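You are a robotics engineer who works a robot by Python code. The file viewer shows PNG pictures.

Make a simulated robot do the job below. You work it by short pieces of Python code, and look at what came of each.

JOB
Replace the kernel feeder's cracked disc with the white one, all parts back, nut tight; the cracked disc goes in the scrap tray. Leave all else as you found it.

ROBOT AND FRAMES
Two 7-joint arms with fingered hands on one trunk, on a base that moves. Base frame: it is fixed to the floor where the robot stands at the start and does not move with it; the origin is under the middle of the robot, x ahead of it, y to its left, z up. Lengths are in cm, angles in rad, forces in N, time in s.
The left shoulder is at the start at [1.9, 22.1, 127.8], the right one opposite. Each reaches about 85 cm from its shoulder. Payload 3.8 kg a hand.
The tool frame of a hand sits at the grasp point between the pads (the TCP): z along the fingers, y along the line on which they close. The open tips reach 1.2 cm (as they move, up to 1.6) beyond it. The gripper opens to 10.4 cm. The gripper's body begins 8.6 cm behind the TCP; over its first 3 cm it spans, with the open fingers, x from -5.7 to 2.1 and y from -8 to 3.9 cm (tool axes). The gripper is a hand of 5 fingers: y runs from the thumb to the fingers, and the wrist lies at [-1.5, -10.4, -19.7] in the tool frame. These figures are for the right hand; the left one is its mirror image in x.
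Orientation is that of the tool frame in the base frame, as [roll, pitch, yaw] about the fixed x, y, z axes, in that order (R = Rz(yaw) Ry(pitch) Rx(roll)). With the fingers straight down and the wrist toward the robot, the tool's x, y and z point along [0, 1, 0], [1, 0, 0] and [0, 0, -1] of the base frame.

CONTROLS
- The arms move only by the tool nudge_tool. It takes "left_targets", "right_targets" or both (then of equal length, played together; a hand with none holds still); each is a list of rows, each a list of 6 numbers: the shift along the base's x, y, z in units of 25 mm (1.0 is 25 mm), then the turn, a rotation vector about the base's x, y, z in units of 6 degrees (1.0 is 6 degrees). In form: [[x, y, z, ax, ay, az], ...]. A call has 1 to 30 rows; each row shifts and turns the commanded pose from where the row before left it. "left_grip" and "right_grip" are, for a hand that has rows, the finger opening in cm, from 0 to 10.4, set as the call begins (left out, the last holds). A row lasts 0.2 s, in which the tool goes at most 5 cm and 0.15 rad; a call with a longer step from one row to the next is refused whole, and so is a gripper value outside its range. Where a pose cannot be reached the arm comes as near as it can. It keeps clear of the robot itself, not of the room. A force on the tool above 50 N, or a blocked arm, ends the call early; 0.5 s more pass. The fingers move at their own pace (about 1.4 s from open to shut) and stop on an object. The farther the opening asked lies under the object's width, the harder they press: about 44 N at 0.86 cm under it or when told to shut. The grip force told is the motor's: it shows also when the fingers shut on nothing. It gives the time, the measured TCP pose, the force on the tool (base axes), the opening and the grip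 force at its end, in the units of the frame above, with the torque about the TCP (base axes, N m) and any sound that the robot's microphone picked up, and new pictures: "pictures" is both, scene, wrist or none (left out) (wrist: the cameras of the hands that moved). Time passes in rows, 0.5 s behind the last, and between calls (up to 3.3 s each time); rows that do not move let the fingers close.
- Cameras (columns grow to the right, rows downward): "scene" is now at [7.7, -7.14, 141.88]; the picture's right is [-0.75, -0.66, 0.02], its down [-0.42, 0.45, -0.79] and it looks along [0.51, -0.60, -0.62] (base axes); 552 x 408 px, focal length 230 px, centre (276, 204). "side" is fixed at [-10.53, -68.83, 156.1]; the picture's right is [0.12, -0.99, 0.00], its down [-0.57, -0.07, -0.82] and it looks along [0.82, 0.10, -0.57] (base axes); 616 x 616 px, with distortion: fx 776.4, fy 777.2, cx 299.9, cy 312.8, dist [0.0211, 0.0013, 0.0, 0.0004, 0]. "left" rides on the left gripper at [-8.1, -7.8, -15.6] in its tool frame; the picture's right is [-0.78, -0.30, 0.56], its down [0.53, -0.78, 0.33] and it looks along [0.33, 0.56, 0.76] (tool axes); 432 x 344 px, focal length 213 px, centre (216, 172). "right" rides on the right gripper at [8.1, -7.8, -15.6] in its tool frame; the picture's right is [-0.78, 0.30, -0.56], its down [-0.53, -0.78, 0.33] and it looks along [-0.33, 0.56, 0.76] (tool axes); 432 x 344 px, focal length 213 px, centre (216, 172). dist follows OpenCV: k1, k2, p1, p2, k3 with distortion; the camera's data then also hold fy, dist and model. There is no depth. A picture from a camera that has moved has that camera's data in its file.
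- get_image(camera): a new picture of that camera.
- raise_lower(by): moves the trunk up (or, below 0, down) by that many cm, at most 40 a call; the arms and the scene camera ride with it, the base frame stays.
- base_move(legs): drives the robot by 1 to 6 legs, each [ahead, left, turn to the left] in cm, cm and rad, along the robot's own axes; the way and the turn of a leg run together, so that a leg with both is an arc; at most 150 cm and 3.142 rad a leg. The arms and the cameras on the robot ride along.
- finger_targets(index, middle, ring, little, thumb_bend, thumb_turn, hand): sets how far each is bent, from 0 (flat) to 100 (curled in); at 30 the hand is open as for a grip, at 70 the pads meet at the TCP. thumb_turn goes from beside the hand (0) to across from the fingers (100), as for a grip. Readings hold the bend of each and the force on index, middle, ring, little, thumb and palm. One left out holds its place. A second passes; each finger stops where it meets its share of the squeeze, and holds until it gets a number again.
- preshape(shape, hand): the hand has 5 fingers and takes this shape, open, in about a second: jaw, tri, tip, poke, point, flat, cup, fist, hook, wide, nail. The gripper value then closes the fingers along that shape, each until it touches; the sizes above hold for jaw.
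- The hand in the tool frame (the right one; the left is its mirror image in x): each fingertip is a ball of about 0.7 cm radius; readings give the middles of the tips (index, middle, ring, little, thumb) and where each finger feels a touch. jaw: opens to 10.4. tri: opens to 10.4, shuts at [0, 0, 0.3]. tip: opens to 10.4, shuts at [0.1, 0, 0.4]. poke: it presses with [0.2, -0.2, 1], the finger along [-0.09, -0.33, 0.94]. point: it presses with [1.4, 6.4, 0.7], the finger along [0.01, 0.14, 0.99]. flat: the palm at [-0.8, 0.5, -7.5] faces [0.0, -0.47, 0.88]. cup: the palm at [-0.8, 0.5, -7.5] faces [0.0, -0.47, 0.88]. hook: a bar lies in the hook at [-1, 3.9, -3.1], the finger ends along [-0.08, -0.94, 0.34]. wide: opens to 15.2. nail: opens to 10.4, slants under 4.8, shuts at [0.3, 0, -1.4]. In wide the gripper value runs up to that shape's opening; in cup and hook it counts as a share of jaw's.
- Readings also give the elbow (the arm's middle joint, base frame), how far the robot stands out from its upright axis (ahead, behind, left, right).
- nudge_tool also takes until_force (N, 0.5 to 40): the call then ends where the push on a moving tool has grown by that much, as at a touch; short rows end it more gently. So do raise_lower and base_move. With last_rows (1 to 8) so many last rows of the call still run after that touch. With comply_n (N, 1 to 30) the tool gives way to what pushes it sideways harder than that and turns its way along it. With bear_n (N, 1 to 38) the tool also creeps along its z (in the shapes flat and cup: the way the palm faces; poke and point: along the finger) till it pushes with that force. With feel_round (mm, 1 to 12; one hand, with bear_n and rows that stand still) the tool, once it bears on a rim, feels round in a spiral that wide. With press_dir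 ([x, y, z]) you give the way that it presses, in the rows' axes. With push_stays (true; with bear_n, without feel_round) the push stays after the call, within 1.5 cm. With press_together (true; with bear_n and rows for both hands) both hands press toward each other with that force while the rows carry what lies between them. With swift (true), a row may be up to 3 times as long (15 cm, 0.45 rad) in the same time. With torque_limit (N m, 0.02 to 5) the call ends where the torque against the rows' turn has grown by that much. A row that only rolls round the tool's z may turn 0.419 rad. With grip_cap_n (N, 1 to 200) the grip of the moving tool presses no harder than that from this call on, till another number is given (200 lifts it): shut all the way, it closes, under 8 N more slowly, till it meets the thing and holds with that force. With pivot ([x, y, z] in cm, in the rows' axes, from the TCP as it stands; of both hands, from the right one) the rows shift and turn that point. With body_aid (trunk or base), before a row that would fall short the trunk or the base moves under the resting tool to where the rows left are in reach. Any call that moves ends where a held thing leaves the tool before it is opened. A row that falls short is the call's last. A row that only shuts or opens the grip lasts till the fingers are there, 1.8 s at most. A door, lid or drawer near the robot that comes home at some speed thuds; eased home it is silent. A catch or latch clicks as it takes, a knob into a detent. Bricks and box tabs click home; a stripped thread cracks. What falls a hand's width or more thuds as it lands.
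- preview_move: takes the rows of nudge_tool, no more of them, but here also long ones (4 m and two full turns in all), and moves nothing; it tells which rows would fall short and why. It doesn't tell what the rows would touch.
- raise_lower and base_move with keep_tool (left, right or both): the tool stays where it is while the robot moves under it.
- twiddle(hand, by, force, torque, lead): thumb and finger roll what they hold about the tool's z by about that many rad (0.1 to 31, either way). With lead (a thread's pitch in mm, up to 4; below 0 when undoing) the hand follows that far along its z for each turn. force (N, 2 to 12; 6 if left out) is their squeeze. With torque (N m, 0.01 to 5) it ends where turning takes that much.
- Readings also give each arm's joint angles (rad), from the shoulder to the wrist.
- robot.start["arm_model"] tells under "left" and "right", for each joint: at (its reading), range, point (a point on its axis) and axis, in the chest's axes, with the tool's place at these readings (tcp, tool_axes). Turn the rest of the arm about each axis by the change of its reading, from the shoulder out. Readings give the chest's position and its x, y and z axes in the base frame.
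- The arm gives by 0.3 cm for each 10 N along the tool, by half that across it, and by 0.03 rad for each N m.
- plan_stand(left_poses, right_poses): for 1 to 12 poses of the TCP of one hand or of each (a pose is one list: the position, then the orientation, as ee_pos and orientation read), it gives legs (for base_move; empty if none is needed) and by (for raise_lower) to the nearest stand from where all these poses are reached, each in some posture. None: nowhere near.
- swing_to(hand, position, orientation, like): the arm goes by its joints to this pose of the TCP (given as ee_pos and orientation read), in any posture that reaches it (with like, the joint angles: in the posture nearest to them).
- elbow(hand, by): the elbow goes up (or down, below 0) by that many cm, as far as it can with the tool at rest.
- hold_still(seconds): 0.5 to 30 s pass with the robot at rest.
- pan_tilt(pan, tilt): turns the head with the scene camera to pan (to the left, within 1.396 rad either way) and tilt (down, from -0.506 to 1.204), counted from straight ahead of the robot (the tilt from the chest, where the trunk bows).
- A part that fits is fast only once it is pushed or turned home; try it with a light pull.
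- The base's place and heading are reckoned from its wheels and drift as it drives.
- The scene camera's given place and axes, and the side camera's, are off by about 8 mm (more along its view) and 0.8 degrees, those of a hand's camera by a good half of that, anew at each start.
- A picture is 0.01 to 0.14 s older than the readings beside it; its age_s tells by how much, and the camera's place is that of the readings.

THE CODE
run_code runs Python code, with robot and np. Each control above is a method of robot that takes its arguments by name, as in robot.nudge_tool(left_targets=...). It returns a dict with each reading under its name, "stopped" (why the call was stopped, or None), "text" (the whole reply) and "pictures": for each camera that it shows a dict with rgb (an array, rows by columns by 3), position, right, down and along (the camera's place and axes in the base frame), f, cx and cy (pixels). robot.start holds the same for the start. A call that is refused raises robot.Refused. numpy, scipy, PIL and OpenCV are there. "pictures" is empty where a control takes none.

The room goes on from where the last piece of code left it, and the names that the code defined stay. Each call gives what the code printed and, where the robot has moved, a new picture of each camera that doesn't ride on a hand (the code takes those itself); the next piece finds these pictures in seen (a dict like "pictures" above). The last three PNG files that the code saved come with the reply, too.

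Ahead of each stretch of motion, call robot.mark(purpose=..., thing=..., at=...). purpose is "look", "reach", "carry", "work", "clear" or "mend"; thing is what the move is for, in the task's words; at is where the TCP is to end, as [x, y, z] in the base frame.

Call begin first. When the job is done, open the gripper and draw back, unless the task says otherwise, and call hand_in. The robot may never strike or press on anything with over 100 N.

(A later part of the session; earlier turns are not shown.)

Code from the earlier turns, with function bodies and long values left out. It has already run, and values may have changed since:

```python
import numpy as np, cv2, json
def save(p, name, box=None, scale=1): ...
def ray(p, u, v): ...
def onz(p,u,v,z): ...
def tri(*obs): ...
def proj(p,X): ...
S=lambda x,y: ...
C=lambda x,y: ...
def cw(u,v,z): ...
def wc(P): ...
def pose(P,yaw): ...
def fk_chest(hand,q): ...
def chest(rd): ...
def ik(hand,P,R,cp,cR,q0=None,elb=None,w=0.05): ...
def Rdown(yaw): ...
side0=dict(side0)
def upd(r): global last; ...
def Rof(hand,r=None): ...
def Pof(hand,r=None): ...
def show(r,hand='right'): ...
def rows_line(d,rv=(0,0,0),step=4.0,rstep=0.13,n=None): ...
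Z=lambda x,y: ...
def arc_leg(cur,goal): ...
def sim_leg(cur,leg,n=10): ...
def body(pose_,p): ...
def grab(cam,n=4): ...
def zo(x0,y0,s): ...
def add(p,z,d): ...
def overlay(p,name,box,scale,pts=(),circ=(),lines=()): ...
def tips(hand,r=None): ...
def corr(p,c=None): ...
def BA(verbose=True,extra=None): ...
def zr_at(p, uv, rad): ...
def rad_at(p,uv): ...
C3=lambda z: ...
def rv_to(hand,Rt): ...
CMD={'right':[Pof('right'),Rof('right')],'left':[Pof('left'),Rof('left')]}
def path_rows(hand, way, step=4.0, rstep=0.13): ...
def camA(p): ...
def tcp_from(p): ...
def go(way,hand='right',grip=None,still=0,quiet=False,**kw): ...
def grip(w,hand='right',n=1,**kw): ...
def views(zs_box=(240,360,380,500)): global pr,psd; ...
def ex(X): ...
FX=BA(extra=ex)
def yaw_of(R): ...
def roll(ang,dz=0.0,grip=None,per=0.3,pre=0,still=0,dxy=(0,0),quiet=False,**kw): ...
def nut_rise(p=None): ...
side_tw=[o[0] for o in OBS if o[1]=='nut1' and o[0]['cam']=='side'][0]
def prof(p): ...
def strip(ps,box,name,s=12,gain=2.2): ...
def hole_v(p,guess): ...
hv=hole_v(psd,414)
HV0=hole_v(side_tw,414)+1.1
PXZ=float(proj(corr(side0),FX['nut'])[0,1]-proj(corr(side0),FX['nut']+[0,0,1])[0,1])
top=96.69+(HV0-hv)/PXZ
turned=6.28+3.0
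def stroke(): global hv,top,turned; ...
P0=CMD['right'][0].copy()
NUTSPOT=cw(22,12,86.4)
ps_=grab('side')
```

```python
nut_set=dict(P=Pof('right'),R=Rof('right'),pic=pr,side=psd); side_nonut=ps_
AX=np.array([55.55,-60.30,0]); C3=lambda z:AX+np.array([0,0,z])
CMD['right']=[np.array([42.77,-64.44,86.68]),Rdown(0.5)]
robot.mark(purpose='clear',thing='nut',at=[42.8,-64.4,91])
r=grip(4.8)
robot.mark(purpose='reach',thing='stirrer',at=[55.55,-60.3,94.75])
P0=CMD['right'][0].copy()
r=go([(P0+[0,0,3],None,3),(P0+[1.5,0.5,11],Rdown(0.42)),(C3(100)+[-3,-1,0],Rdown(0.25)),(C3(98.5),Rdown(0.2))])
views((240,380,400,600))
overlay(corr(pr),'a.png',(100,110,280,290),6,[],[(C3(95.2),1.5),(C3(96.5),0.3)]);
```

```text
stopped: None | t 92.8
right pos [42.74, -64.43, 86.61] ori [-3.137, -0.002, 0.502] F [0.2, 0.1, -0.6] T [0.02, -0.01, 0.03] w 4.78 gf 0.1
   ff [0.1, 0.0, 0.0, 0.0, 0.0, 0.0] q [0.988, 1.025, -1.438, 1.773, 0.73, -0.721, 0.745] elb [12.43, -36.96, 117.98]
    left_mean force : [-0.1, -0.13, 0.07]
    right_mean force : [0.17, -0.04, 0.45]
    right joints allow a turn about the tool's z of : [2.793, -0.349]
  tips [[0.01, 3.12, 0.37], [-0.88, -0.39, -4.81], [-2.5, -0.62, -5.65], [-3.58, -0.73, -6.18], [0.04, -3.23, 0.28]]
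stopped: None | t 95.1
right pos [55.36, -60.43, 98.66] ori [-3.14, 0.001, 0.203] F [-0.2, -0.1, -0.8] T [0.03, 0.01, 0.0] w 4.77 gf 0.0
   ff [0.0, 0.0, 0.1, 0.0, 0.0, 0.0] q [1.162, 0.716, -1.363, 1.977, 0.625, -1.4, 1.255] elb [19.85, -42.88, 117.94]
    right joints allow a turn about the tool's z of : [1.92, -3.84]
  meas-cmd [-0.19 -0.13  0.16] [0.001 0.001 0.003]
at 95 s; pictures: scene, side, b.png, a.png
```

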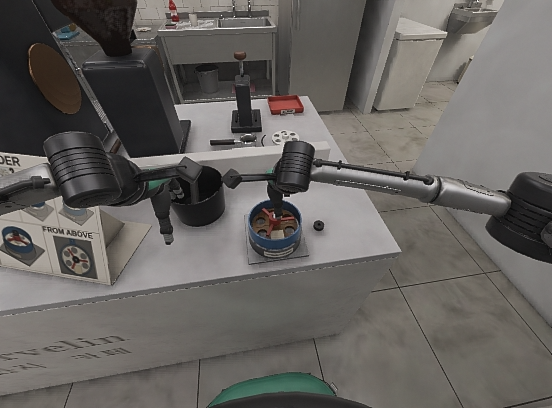

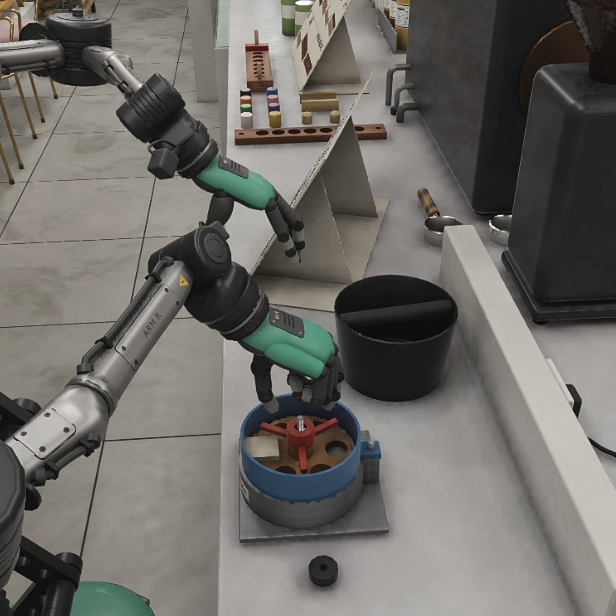

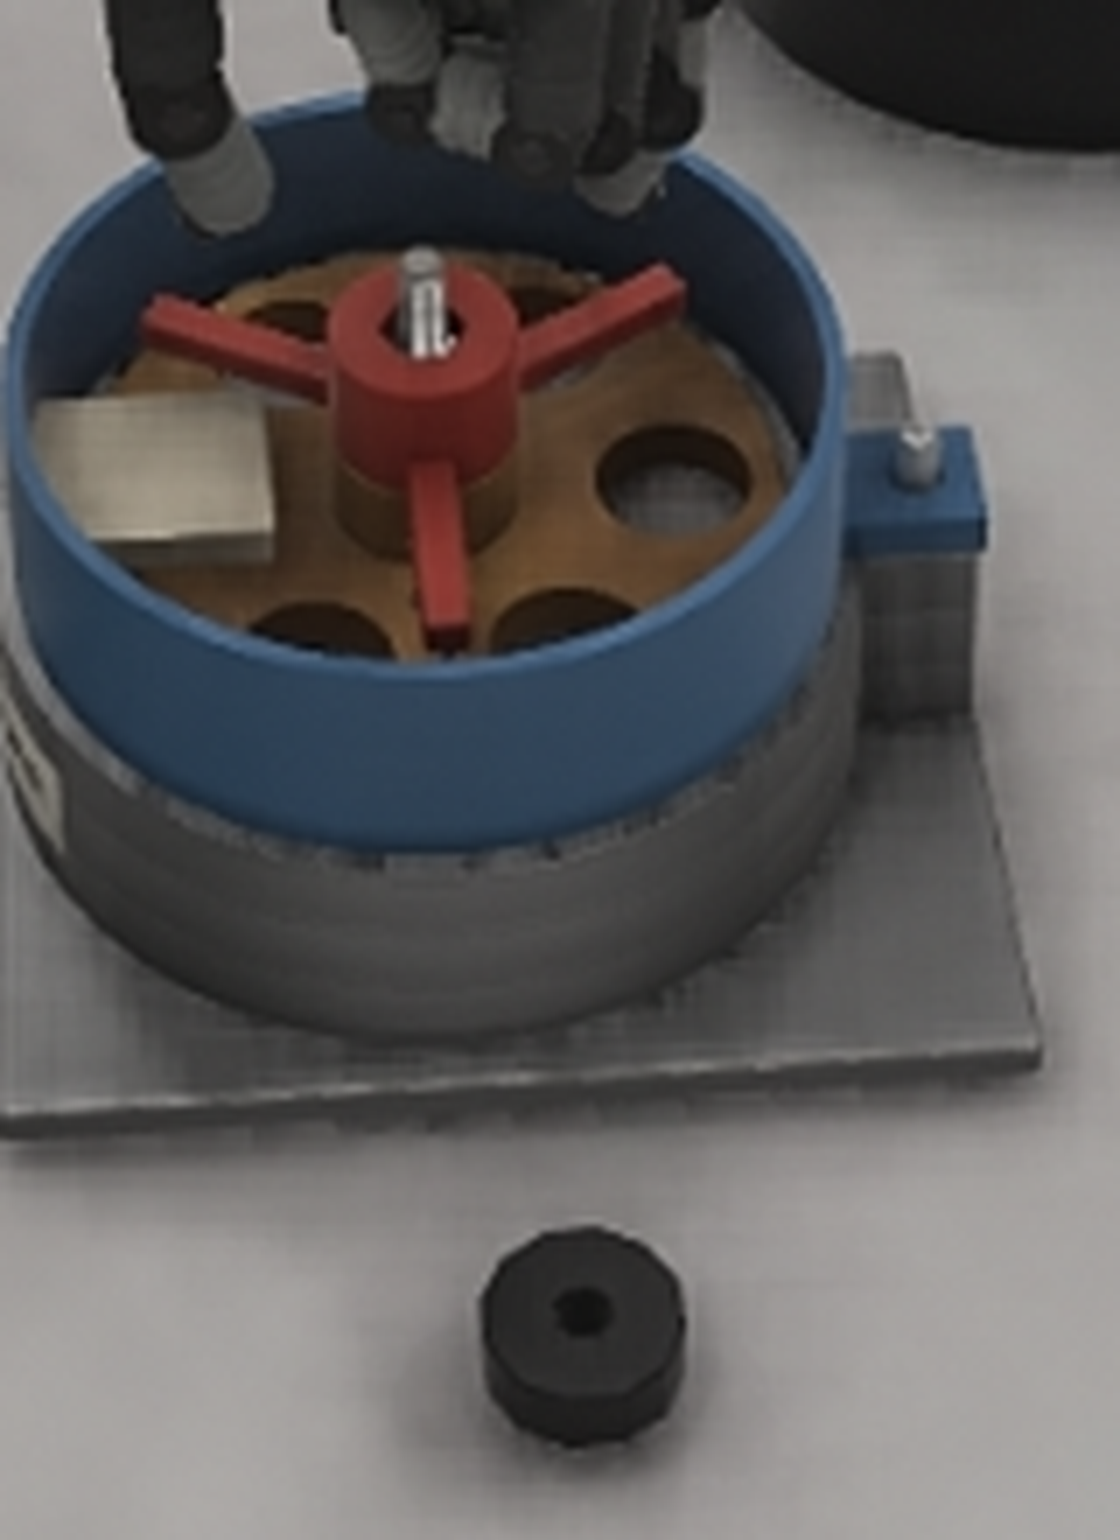

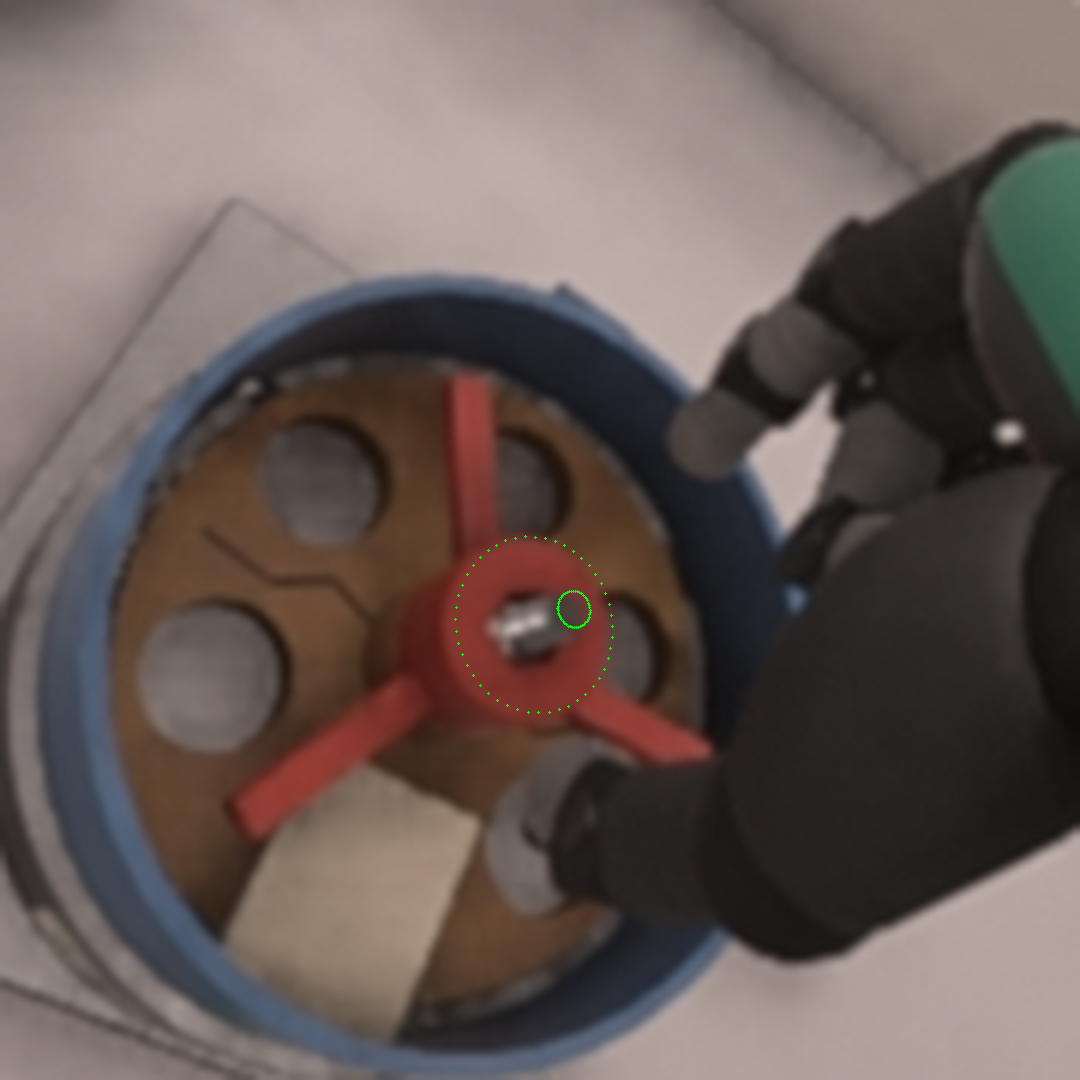

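```python
stir_hover=dict(pic=pr,side=psd,cmd=[CMD['right'][0].copy(),CMD['right'][1].copy()])
r=go([(C3(94.65)+[0.03,0.03,0],None,1.3)])
r=grip(0,n=1,grip_cap_n=18)
views()
stir_grasp=dict(pic=pr,side=psd,cmd=[CMD['right'][0].copy(),CMD['right'][1].copy()],r=r)
```

```text
stopped: None | t 96.0
right pos [55.4, -60.34, 94.68] ori [-3.138, 0.001, 0.203] F [-0.6, -0.1, 0.5] T [0.02, 0.01, 0.02] w 4.77 gf 0.0
   ff [0.0, 0.0, 0.0, 0.0, 0.0, 0.0] q [1.114, 0.705, -1.421, 1.932, 0.552, -1.328, 1.29] elb [20.05, -42.22, 116.71]
    right joints allow a turn about the tool's z of : [2.094, -3.665]
  meas-cmd [-0.18 -0.07  0.03] [0.003 0.002 0.003]
stopped: None | t 98.1
right pos [55.4, -60.39, 94.69] ori [-3.14, 0.001, 0.205] F [0.9, -1.2, 0.6] T [-0.04, 0.01, -0.02] w 2.42 gf 18.5
   ff [17.7, 0.1, 0.0, 0.0, 16.1, 0.1] q [1.114, 0.705, -1.421, 1.932, 0.55, -1.328, 1.29] elb [20.05, -42.22, 116.71]
    left_mean force : [-0.03, -0.08, -0.05]
    right_mean force : [0.09, -0.65, 0.13]
    right_touch : [[0.03, 1.6, 0.38], None, None, None, [0.03, -1.52, 0.35]]
    right joints allow a turn about the tool's z of : [2.094, -3.665]
  tips [[0.0, 2.03, 0.4], [-0.81, -0.3, -5.55], [-2.54, -0.71, -6.32], [-3.64, -0.86, -6.75], [-0.05, -2.01, 0.31]]
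at 98 s; pictures: scene, side, a.png, b.png
```

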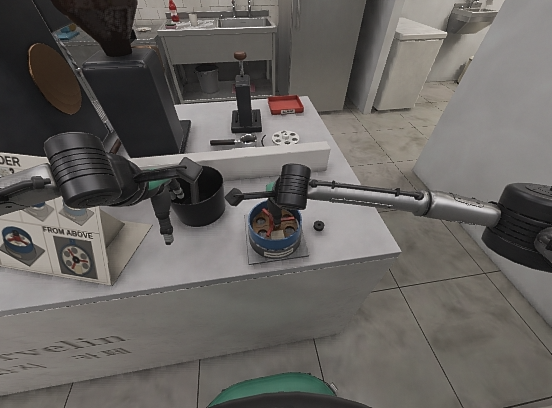

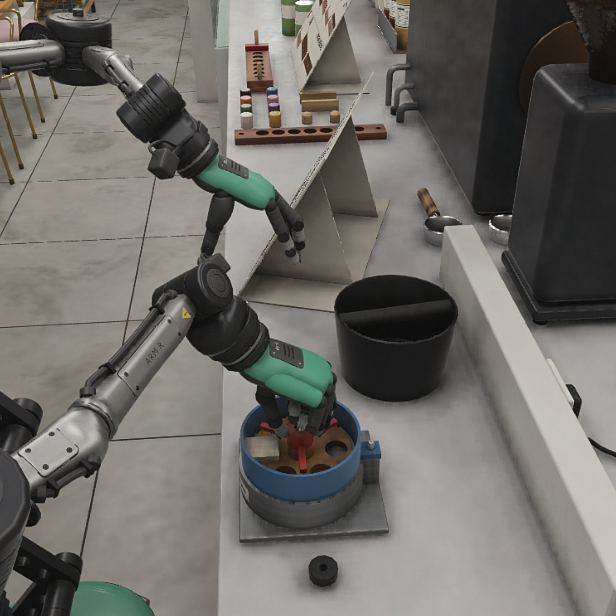

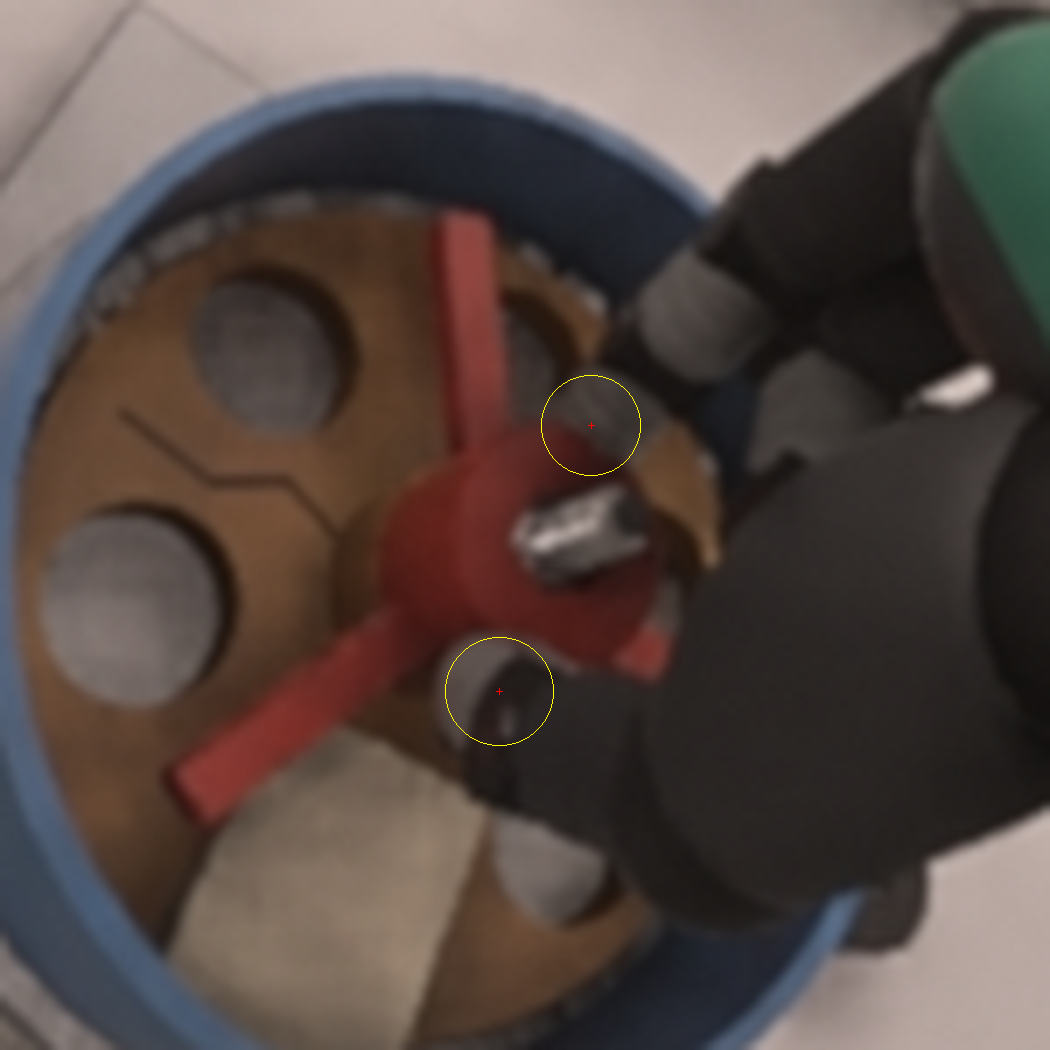

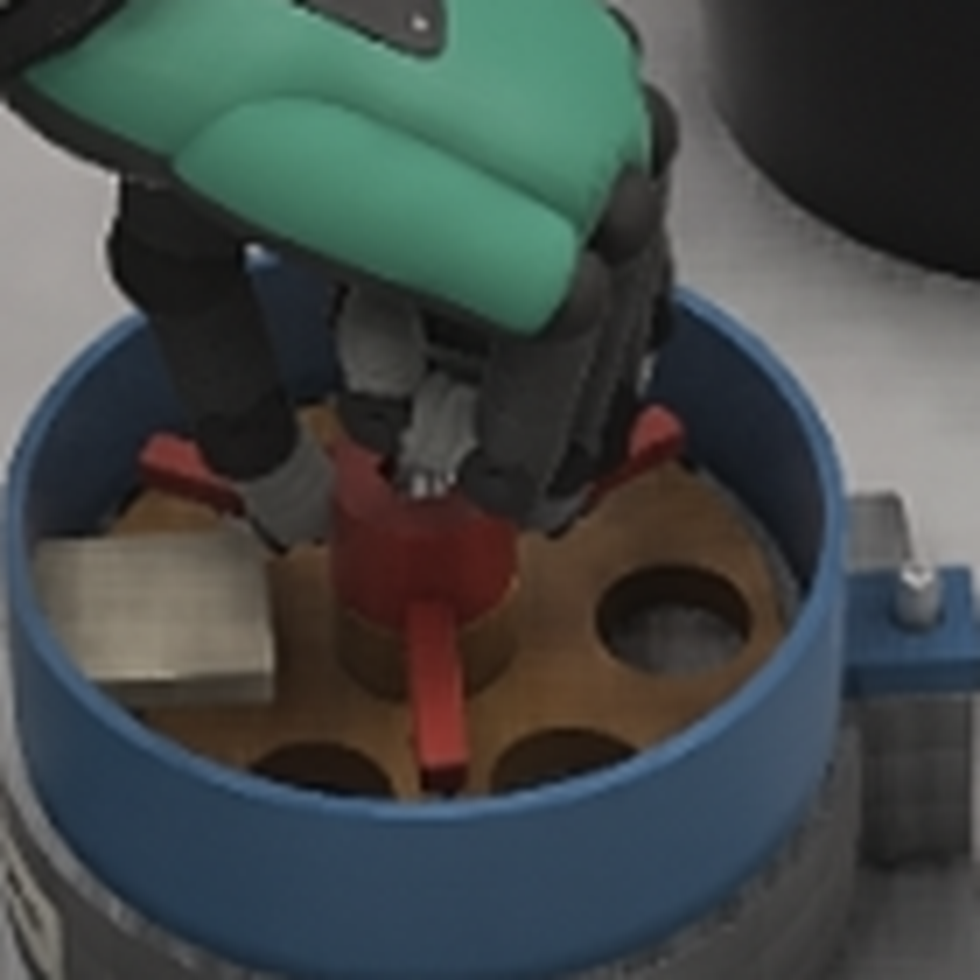

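```python
P0=CMD['right'][0].copy()
STSPOT=cw(20,27,87.85)
robot.mark(purpose='carry',thing='stirrer',at=list(STSPOT.round(1)))
r=go([(P0+[0,0,5.2],None,0.65)],until_force=8)
if not r['stopped']:
    stir_up=dict(pic=grab('right'),side=grab('side'),cmd=[CMD['right'][0].copy(),CMD['right'][1].copy()],r=r)
    overlay(corr(stir_up['pic']),'c.png',(130,130,280,280),7)
    r=go([(cw(23,23,99.5),None),(cw(20.5,26.5,95),None),(STSPOT+[0,0,1.0],None,3)])
    r=go([(STSPOT+[0,0,-0.6],None,0.3)],until_force=2.0)
    views((230,380,400,550))
```

```text
stopped: None | t 100.7
right pos [55.55, -60.32, 100.08] ori [-3.138, 0.003, 0.205] F [1.2, -0.2, -0.1] T [0.01, 0.0, 0.03] w 2.38 gf 17.7
   ff [16.9, 0.0, 0.1, 0.1, 16.8, 0.0] q [1.178, 0.714, -1.346, 1.99, 0.649, -1.424, 1.246] elb [20.25, -42.78, 118.39]
    right_touch : [[-0.01, 1.59, 0.37], None, None, None, [0.07, -1.59, 0.33]]
    right joints allow a turn about the tool's z of : [1.92, -3.84]
  meas-cmd [-0.03 -0.05  0.23] [0.003 0.004 0.005]
stopped: None | t 103.3
right pos [43.29, -79.34, 88.9] ori [-3.138, 0.001, 0.205] F [-0.1, 0.0, 0.2] T [0.01, -0.01, -0.03] w 2.38 gf 17.9
   ff [16.9, 0.0, 0.1, 0.0, 16.8, 0.0] q [1.114, 0.634, -1.323, 1.129, 0.846, -0.813, 0.668] elb [21.75, -43.16, 116.29]
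    right_touch : [[-0.01, 1.55, 0.39], None, None, None, [0.02, -1.49, 0.23]]
    right joints allow a turn about the tool's z of : [1.222, -0.873]
  meas-cmd [-0.18  0.19  0.05] [0.003 0.002 0.005]
stopped: None | t 105.0
right pos [43.56, -79.47, 87.4] ori [-3.138, 0.001, 0.205] F [-0.3, 0.0, -0.2] T [-0.03, 0.0, -0.02] w 2.38 gf 18.1
   ff [16.8, 0.0, 0.0, 0.1, 16.9, 0.0] q [1.093, 0.609, -1.325, 1.087, 0.836, -0.78, 0.667] elb [22.55, -43.09, 115.86]
    right_touch : [[0.05, 1.62, 0.39], None, None, None, [0.08, -1.5, 0.35]]
    right joints allow a turn about the tool's z of : [1.222, -0.873]
  meas-cmd [0.09 0.06 0.15] [0.003 0.002 0.005]
at 105 s; pictures: scene, side, c.png, a.png, b.png
```

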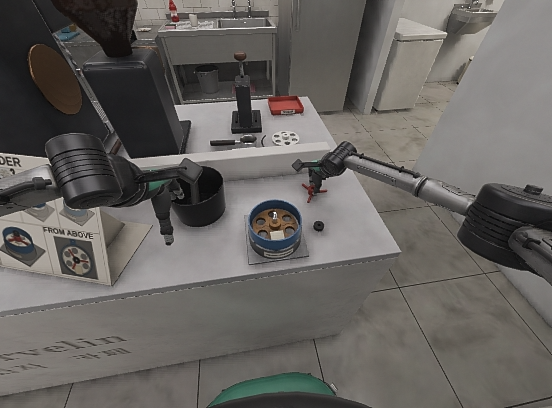

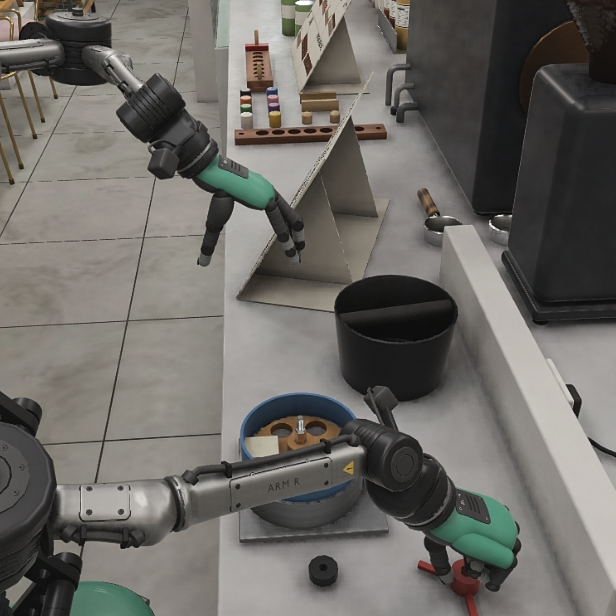

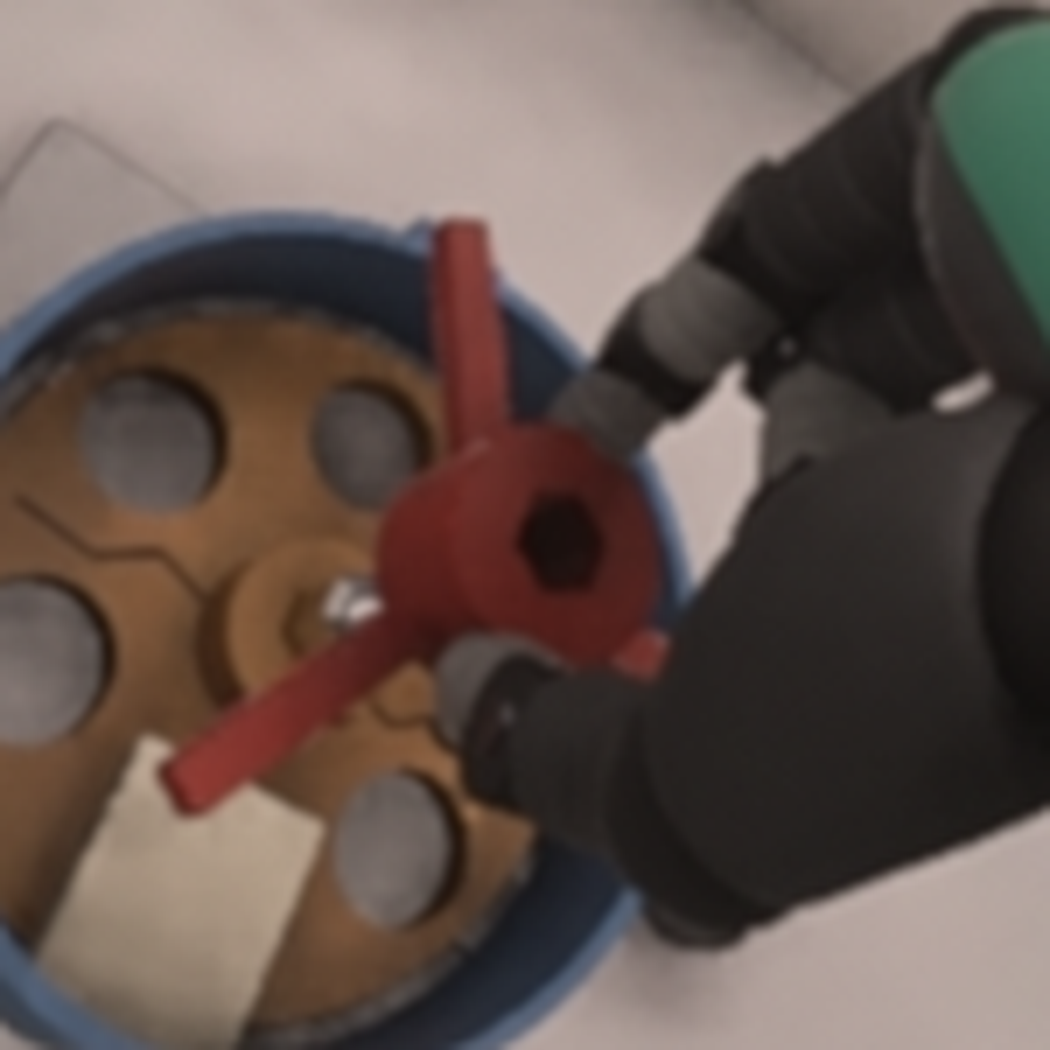

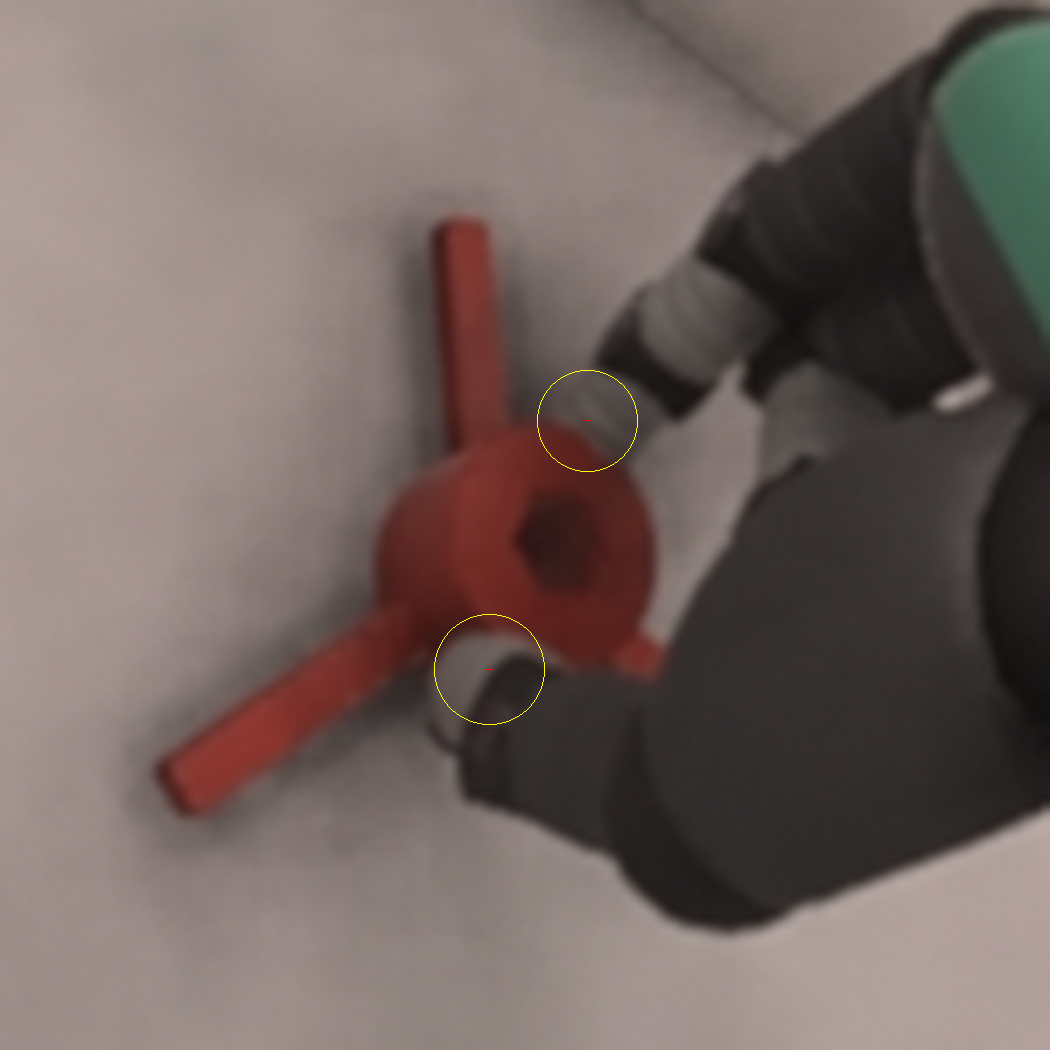

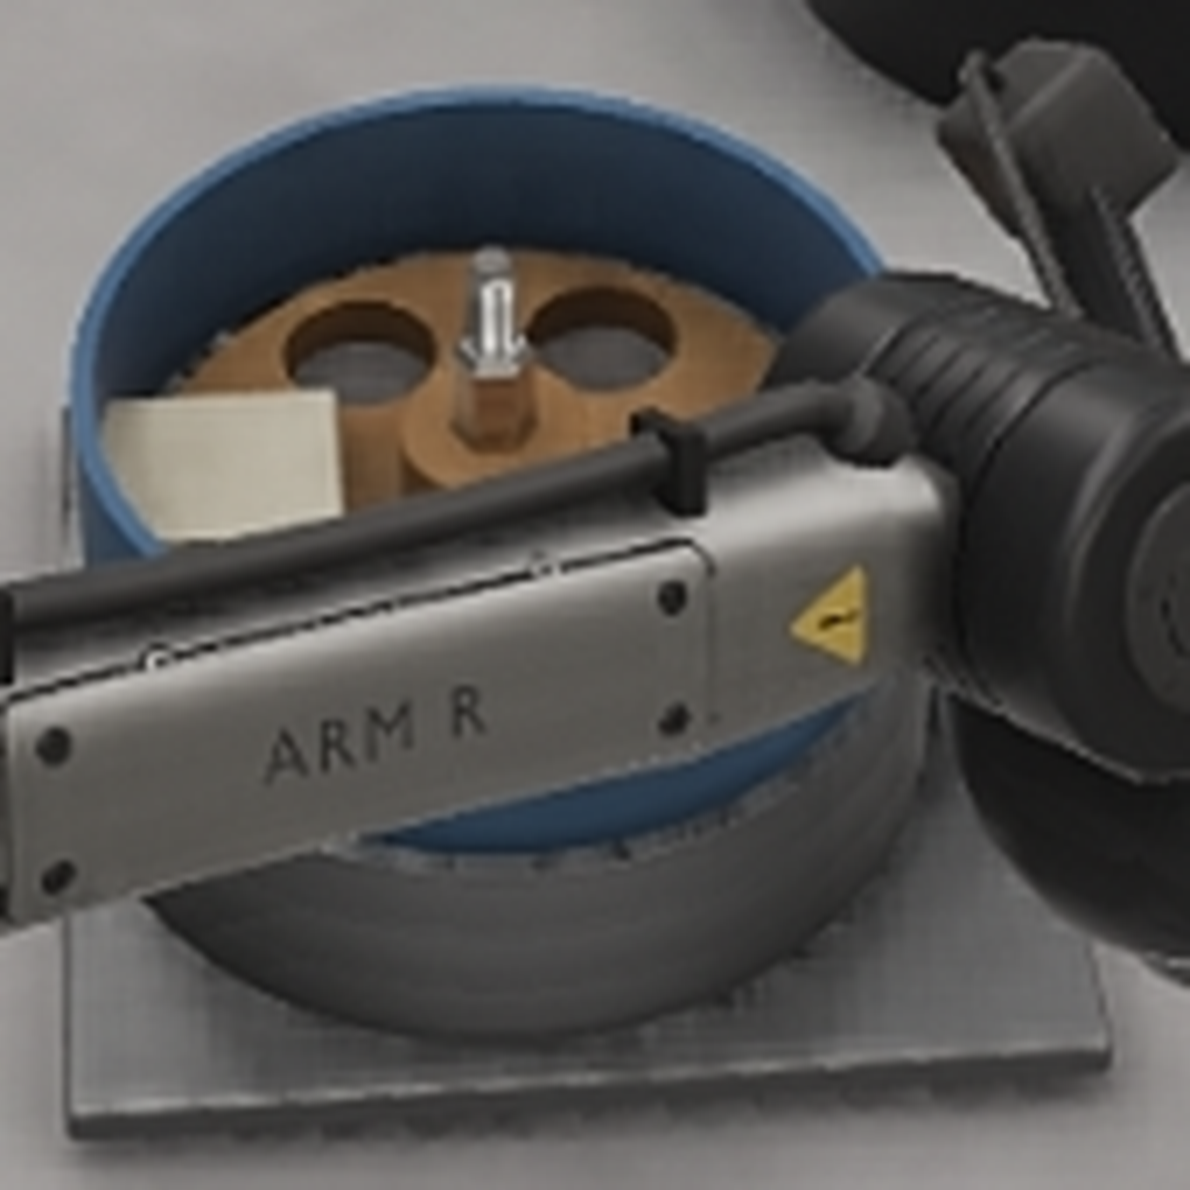

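```python
side_shaft=psd
r=go([(CMD['right'][0]+[0,0,-0.8],None,0.2)],until_force=2.0)
views((400,500,540,616))
```

```text
stopped: stopped in row 4 (right hand): the force on the tool changed by as much as was asked; the commanded pose now lies on the row's line, as far along as the tool got | t 106.3
right pos [43.54, -79.48, 87.1] ori [-3.14, 0.001, 0.203] F [0.3, -0.5, -0.2] T [-0.04, -0.01, -0.04] w 2.38 gf 18.2
   ff [17.1, 0.0, 0.1, 0.0, 16.9, 0.0] q [1.089, 0.602, -1.323, 1.073, 0.833, -0.773, 0.663] elb [22.71, -43.06, 115.69]
    right_touch : [[-0.04, 1.56, 0.36], None, None, None, [-0.06, -1.47, 0.32]]
    right joints allow a turn about the tool's z of : [1.222, -0.873]
    stopped in row 4 (right hand) : the force on the tool changed by as much as was asked; the commanded pose now lies on the row's line, as far along as the tool got
  (cmd resynced)
at 106 s; pictures: scene, side, a.png, b.png
```

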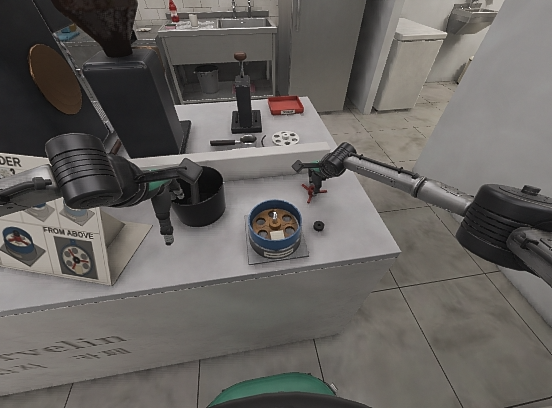

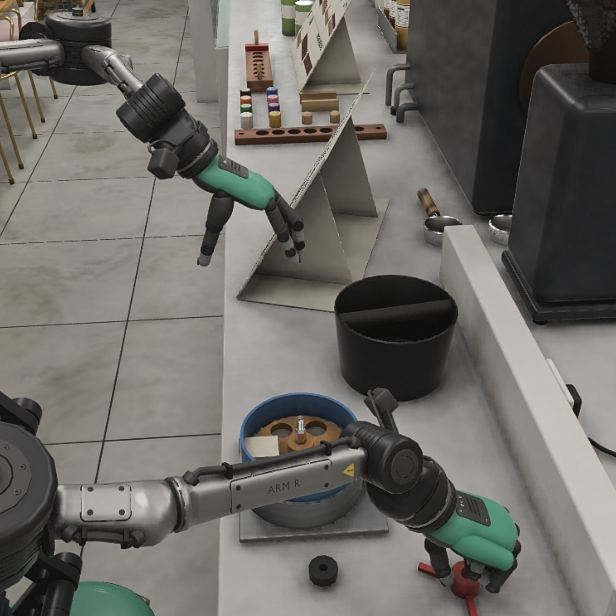

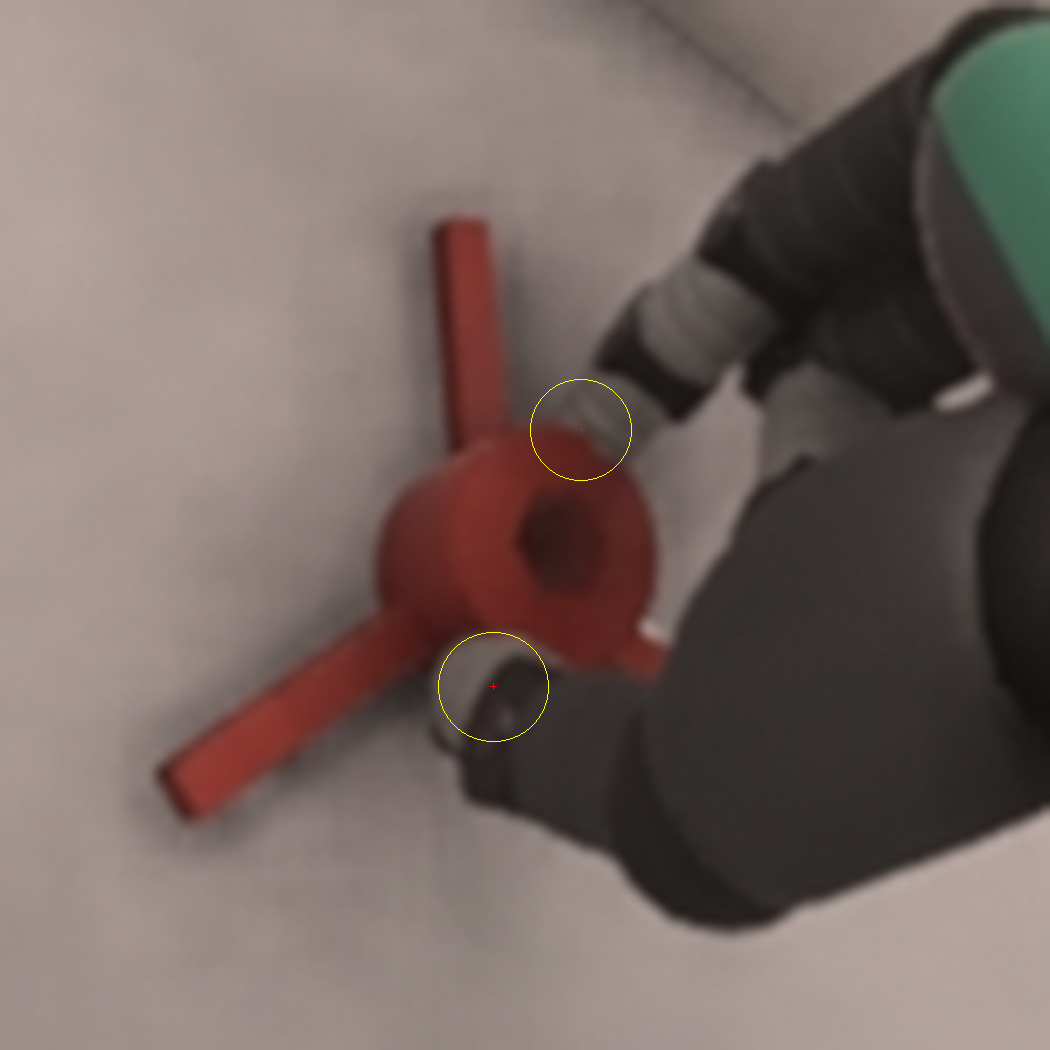

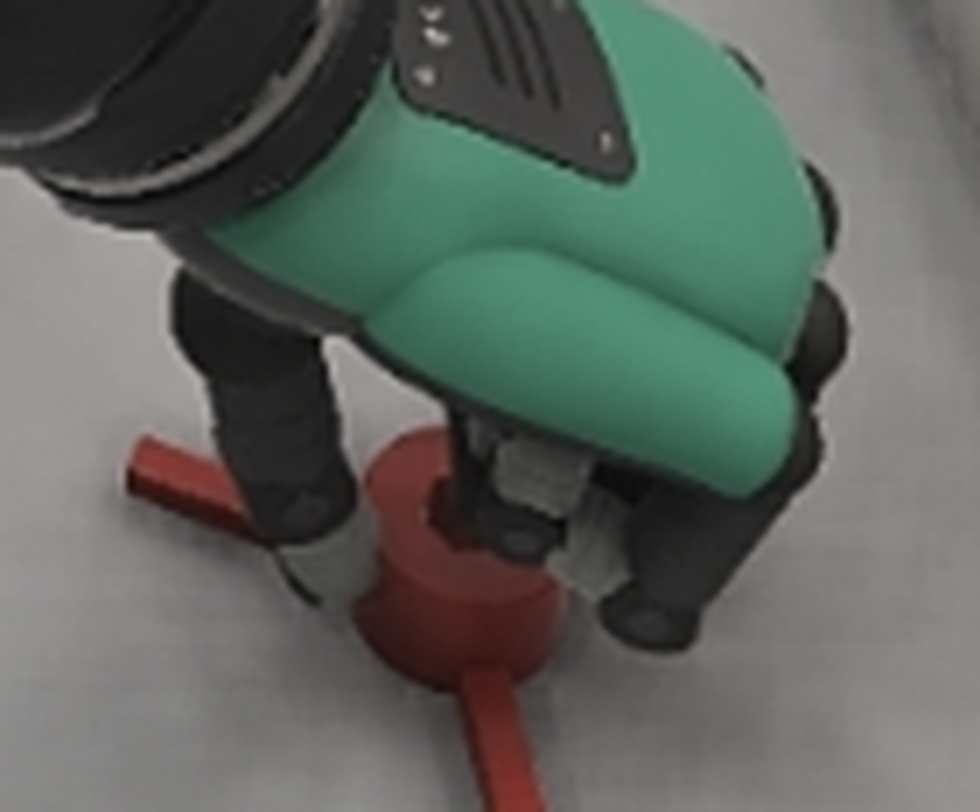

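```python
stir_set=dict(P=Pof('right'),R=Rof('right'),pic=pr,side=psd)
CMD['right']=[np.array([43.53,-79.49,87.05]),Rdown(0.2)]
robot.mark(purpose='clear',thing='stirrer',at=[43.5,-79.5,92])
r=grip(4.8)
stir_rel=dict(pic=grab('right'),side=grab('side'))
robot.mark(purpose='reach',thing='blue ring',at=[55.9,-59.9,92.2])
P0=CMD['right'][0].copy()
YR=1.0
RG=C3(0)+0.55*np.array([np.cos(YR),np.sin(YR),0])
r=go([(P0+[0,0,3],None,3),(cw(24,21,98),Rdown(0.55)),(RG+[0,0,99],Rdown(YR))])
r=upd(robot.preshape(shape='wide',hand='right')); show(r); print(r['right_fingertips'],r['right_bend'])
pr=grab('right'); psd=grab('side')
overlay(corr(pr),'a.png',(60,60,330,330),4,[(t,0.7) for t in tips('right')],[(C3(94.1),7.0)]);
overlay(corr(psd),'b.png',(200,330,520,616),3.5,[(t,0.7) for t in tips('right')],[(C3(94.1),7.0)]);
```

```text
stopped: None | t 107.8
right pos [43.55, -79.5, 87.07] ori [-3.138, 0.001, 0.205] F [-0.6, -0.2, 0.2] T [0.02, 0.03, 0.01] w 4.77 gf 0.1
   ff [0.1, 0.0, 0.0, 0.0, 0.0, 0.0] q [1.089, 0.6, -1.323, 1.072, 0.834, -0.773, 0.661] elb [22.95, -43.22, 115.43]
    left_mean force : [0.0, -0.05, -0.03]
    right_mean force : [0.01, 0.1, 0.37]
    right joints allow a turn about the tool's z of : [1.222, -0.873]
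  tips [[-0.05, 3.1, 0.41], [-0.86, -0.42, -4.82], [-2.49, -0.74, -5.55], [-3.63, -0.82, -6.21], [-0.04, -3.36, 0.39]]
stopped: None | t 110.1
right pos [55.81, -59.82, 99.03] ori [-3.135, 0.009, 1.003] F [0.1, 0.4, 1.1] T [-0.03, -0.04, 0.02] w 4.78 gf 0.1
   ff [0.0, 0.1, 0.0, 0.0, 0.1, 0.0] q [1.147, 0.84, -1.304, 1.894, 1.103, -0.967, 0.253] elb [16.72, -41.48, 119.01]
    right joints allow a turn about the tool's z of : [2.793, -2.967]
  meas-cmd [-0.04  0.02  0.03] [-0.004  0.01   0.003]
stopped: None | t 111.0
right pos [55.86, -59.87, 98.87] ori [-3.137, 0.006, 1.001] F [-0.7, 0.7, -0.9] T [0.01, 0.01, 0.05] w 15.09 gf 0.0
   ff [0.0, 0.1, 0.0, 0.0, 0.0, 0.0] q [1.147, 0.838, -1.304, 1.892, 1.105, -0.967, 0.255] elb [16.67, -41.2, 118.95]
[[0.49, 8.23, -1.4], [-1.08, 7.7, -1.03], [-3.06, 7.44, -1.11], [-4.59, 6.79, -2.81], [-0.09, -8.18, -1.38]] [15.0, 20.0, 20.0, 15.0, 1.0, 100.0]
at 111 s; pictures: scene, side, a.png, b.png
```

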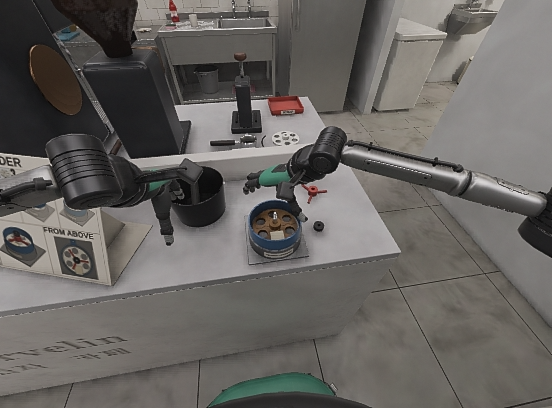

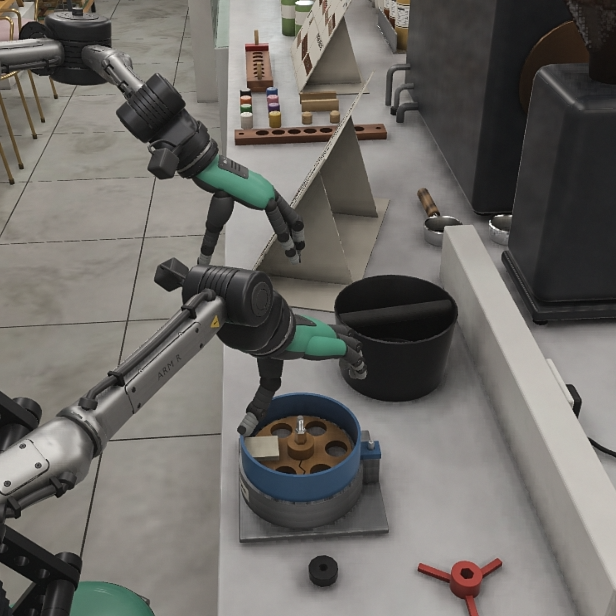

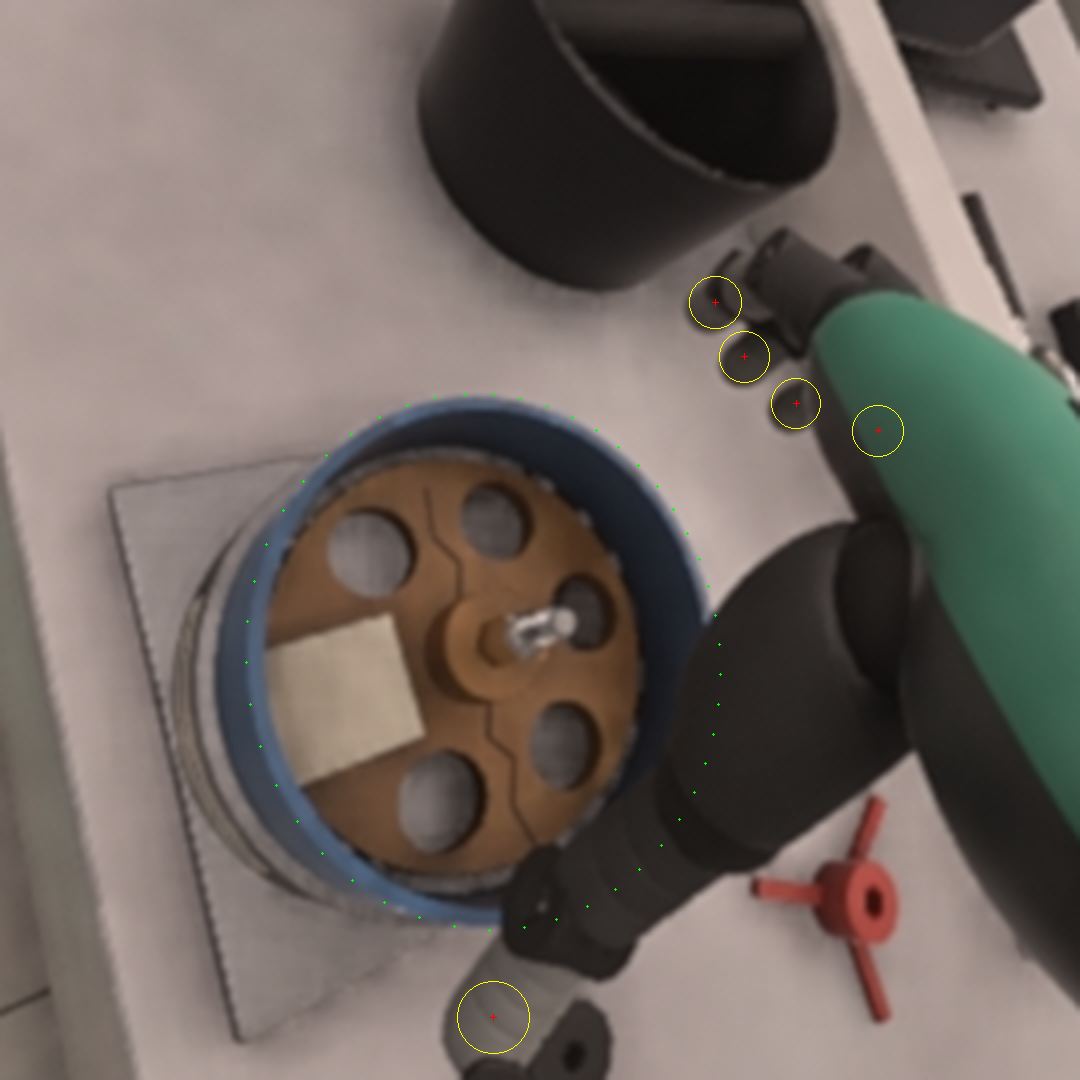

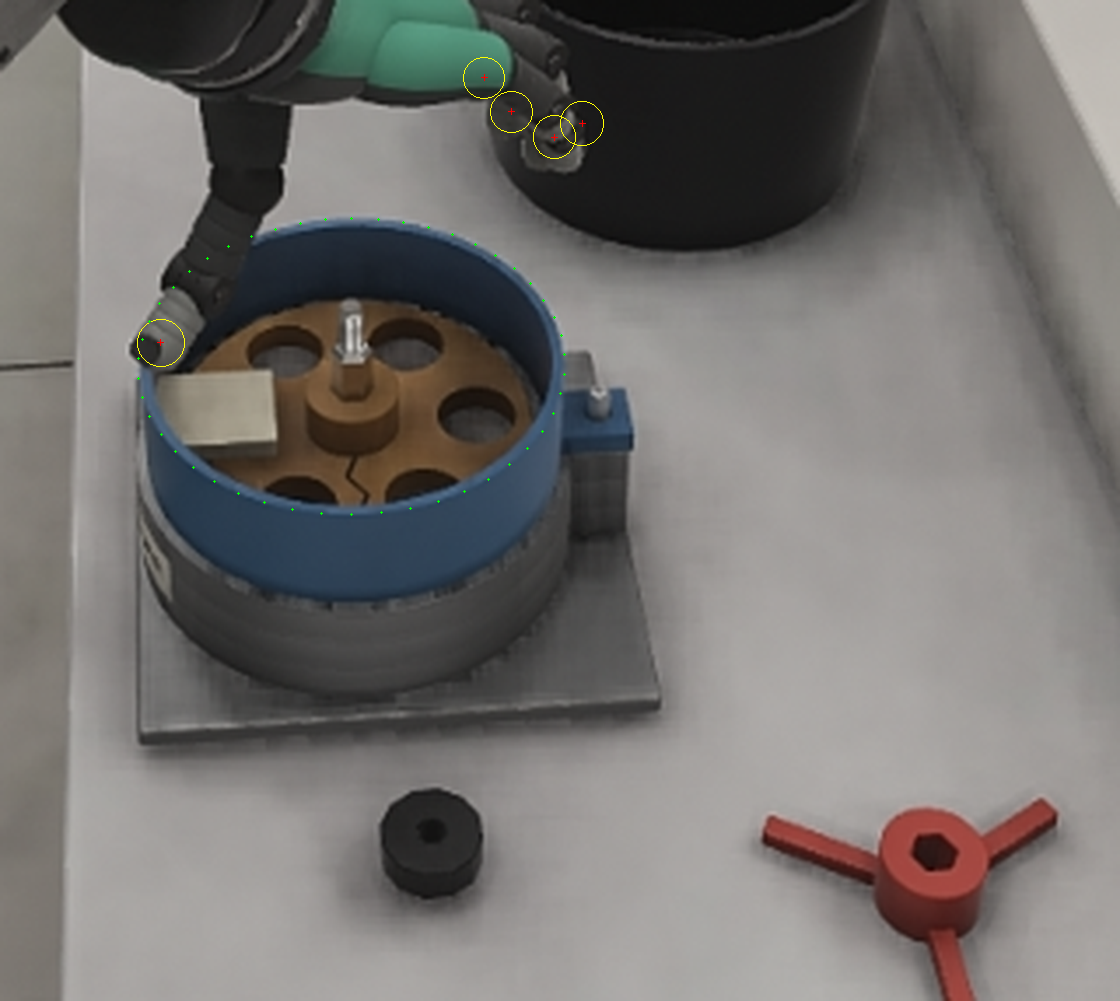

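```python
def on_toolx(p,uv,x=0.0,P=None,R=None):
    P=Pof('right') if P is None else P; R=Rof('right') if R is None else R
    o,d=ray(corr(p),*uv); o=R.T@(o-P); d=R.T@d; return (o+d*(x-o[0])/d[0]).round(2)
zz=zo(60,60,4); z2=zo(200,330,3.5)
for nm,a,b in (('tip',(490,1025),(158,345)),('IP',(568,912),(200,285)),('MCP',(722,800),(247,185))):
    X,res=tri((corr(pr),*zz(*a)),(corr(psd),*z2(*b)))
    print(nm,on_toolx(pr,zz(*a)),on_toolx(psd,z2(*b)),(Rof('right').T@(X-Pof('right'))).round(2),res)
scn=grab('scene'); lft=grab('left')
overlay(corr(scn),'a.png',(230,140,340,250),9,[(t,0.7) for t in tips('right')]);
overlay(corr(lft),'b.png',(300,0,432,130),8,[(t,0.7) for t in tips('right')]);
strip([psd],(225,300,385,450),'c.png',s=7,gain=2.0)
```

```text
tip [ 0.   -8.29 -1.52] [ 0.   -8.22 -1.27] [-0.08 -8.29 -1.37] [0.0, 0.0]
IP [ 0.   -6.52 -2.77] [ 0.   -6.3  -2.33] [-0.15 -6.48 -2.53] [0.01, 0.01]
MCP [ 0.   -4.77 -5.91] [ 0.   -4.06 -4.77] [-0.47 -4.57 -5.32] [0.01, 0.01]
at 111 s; pictures: a.png, b.png, c.png
```

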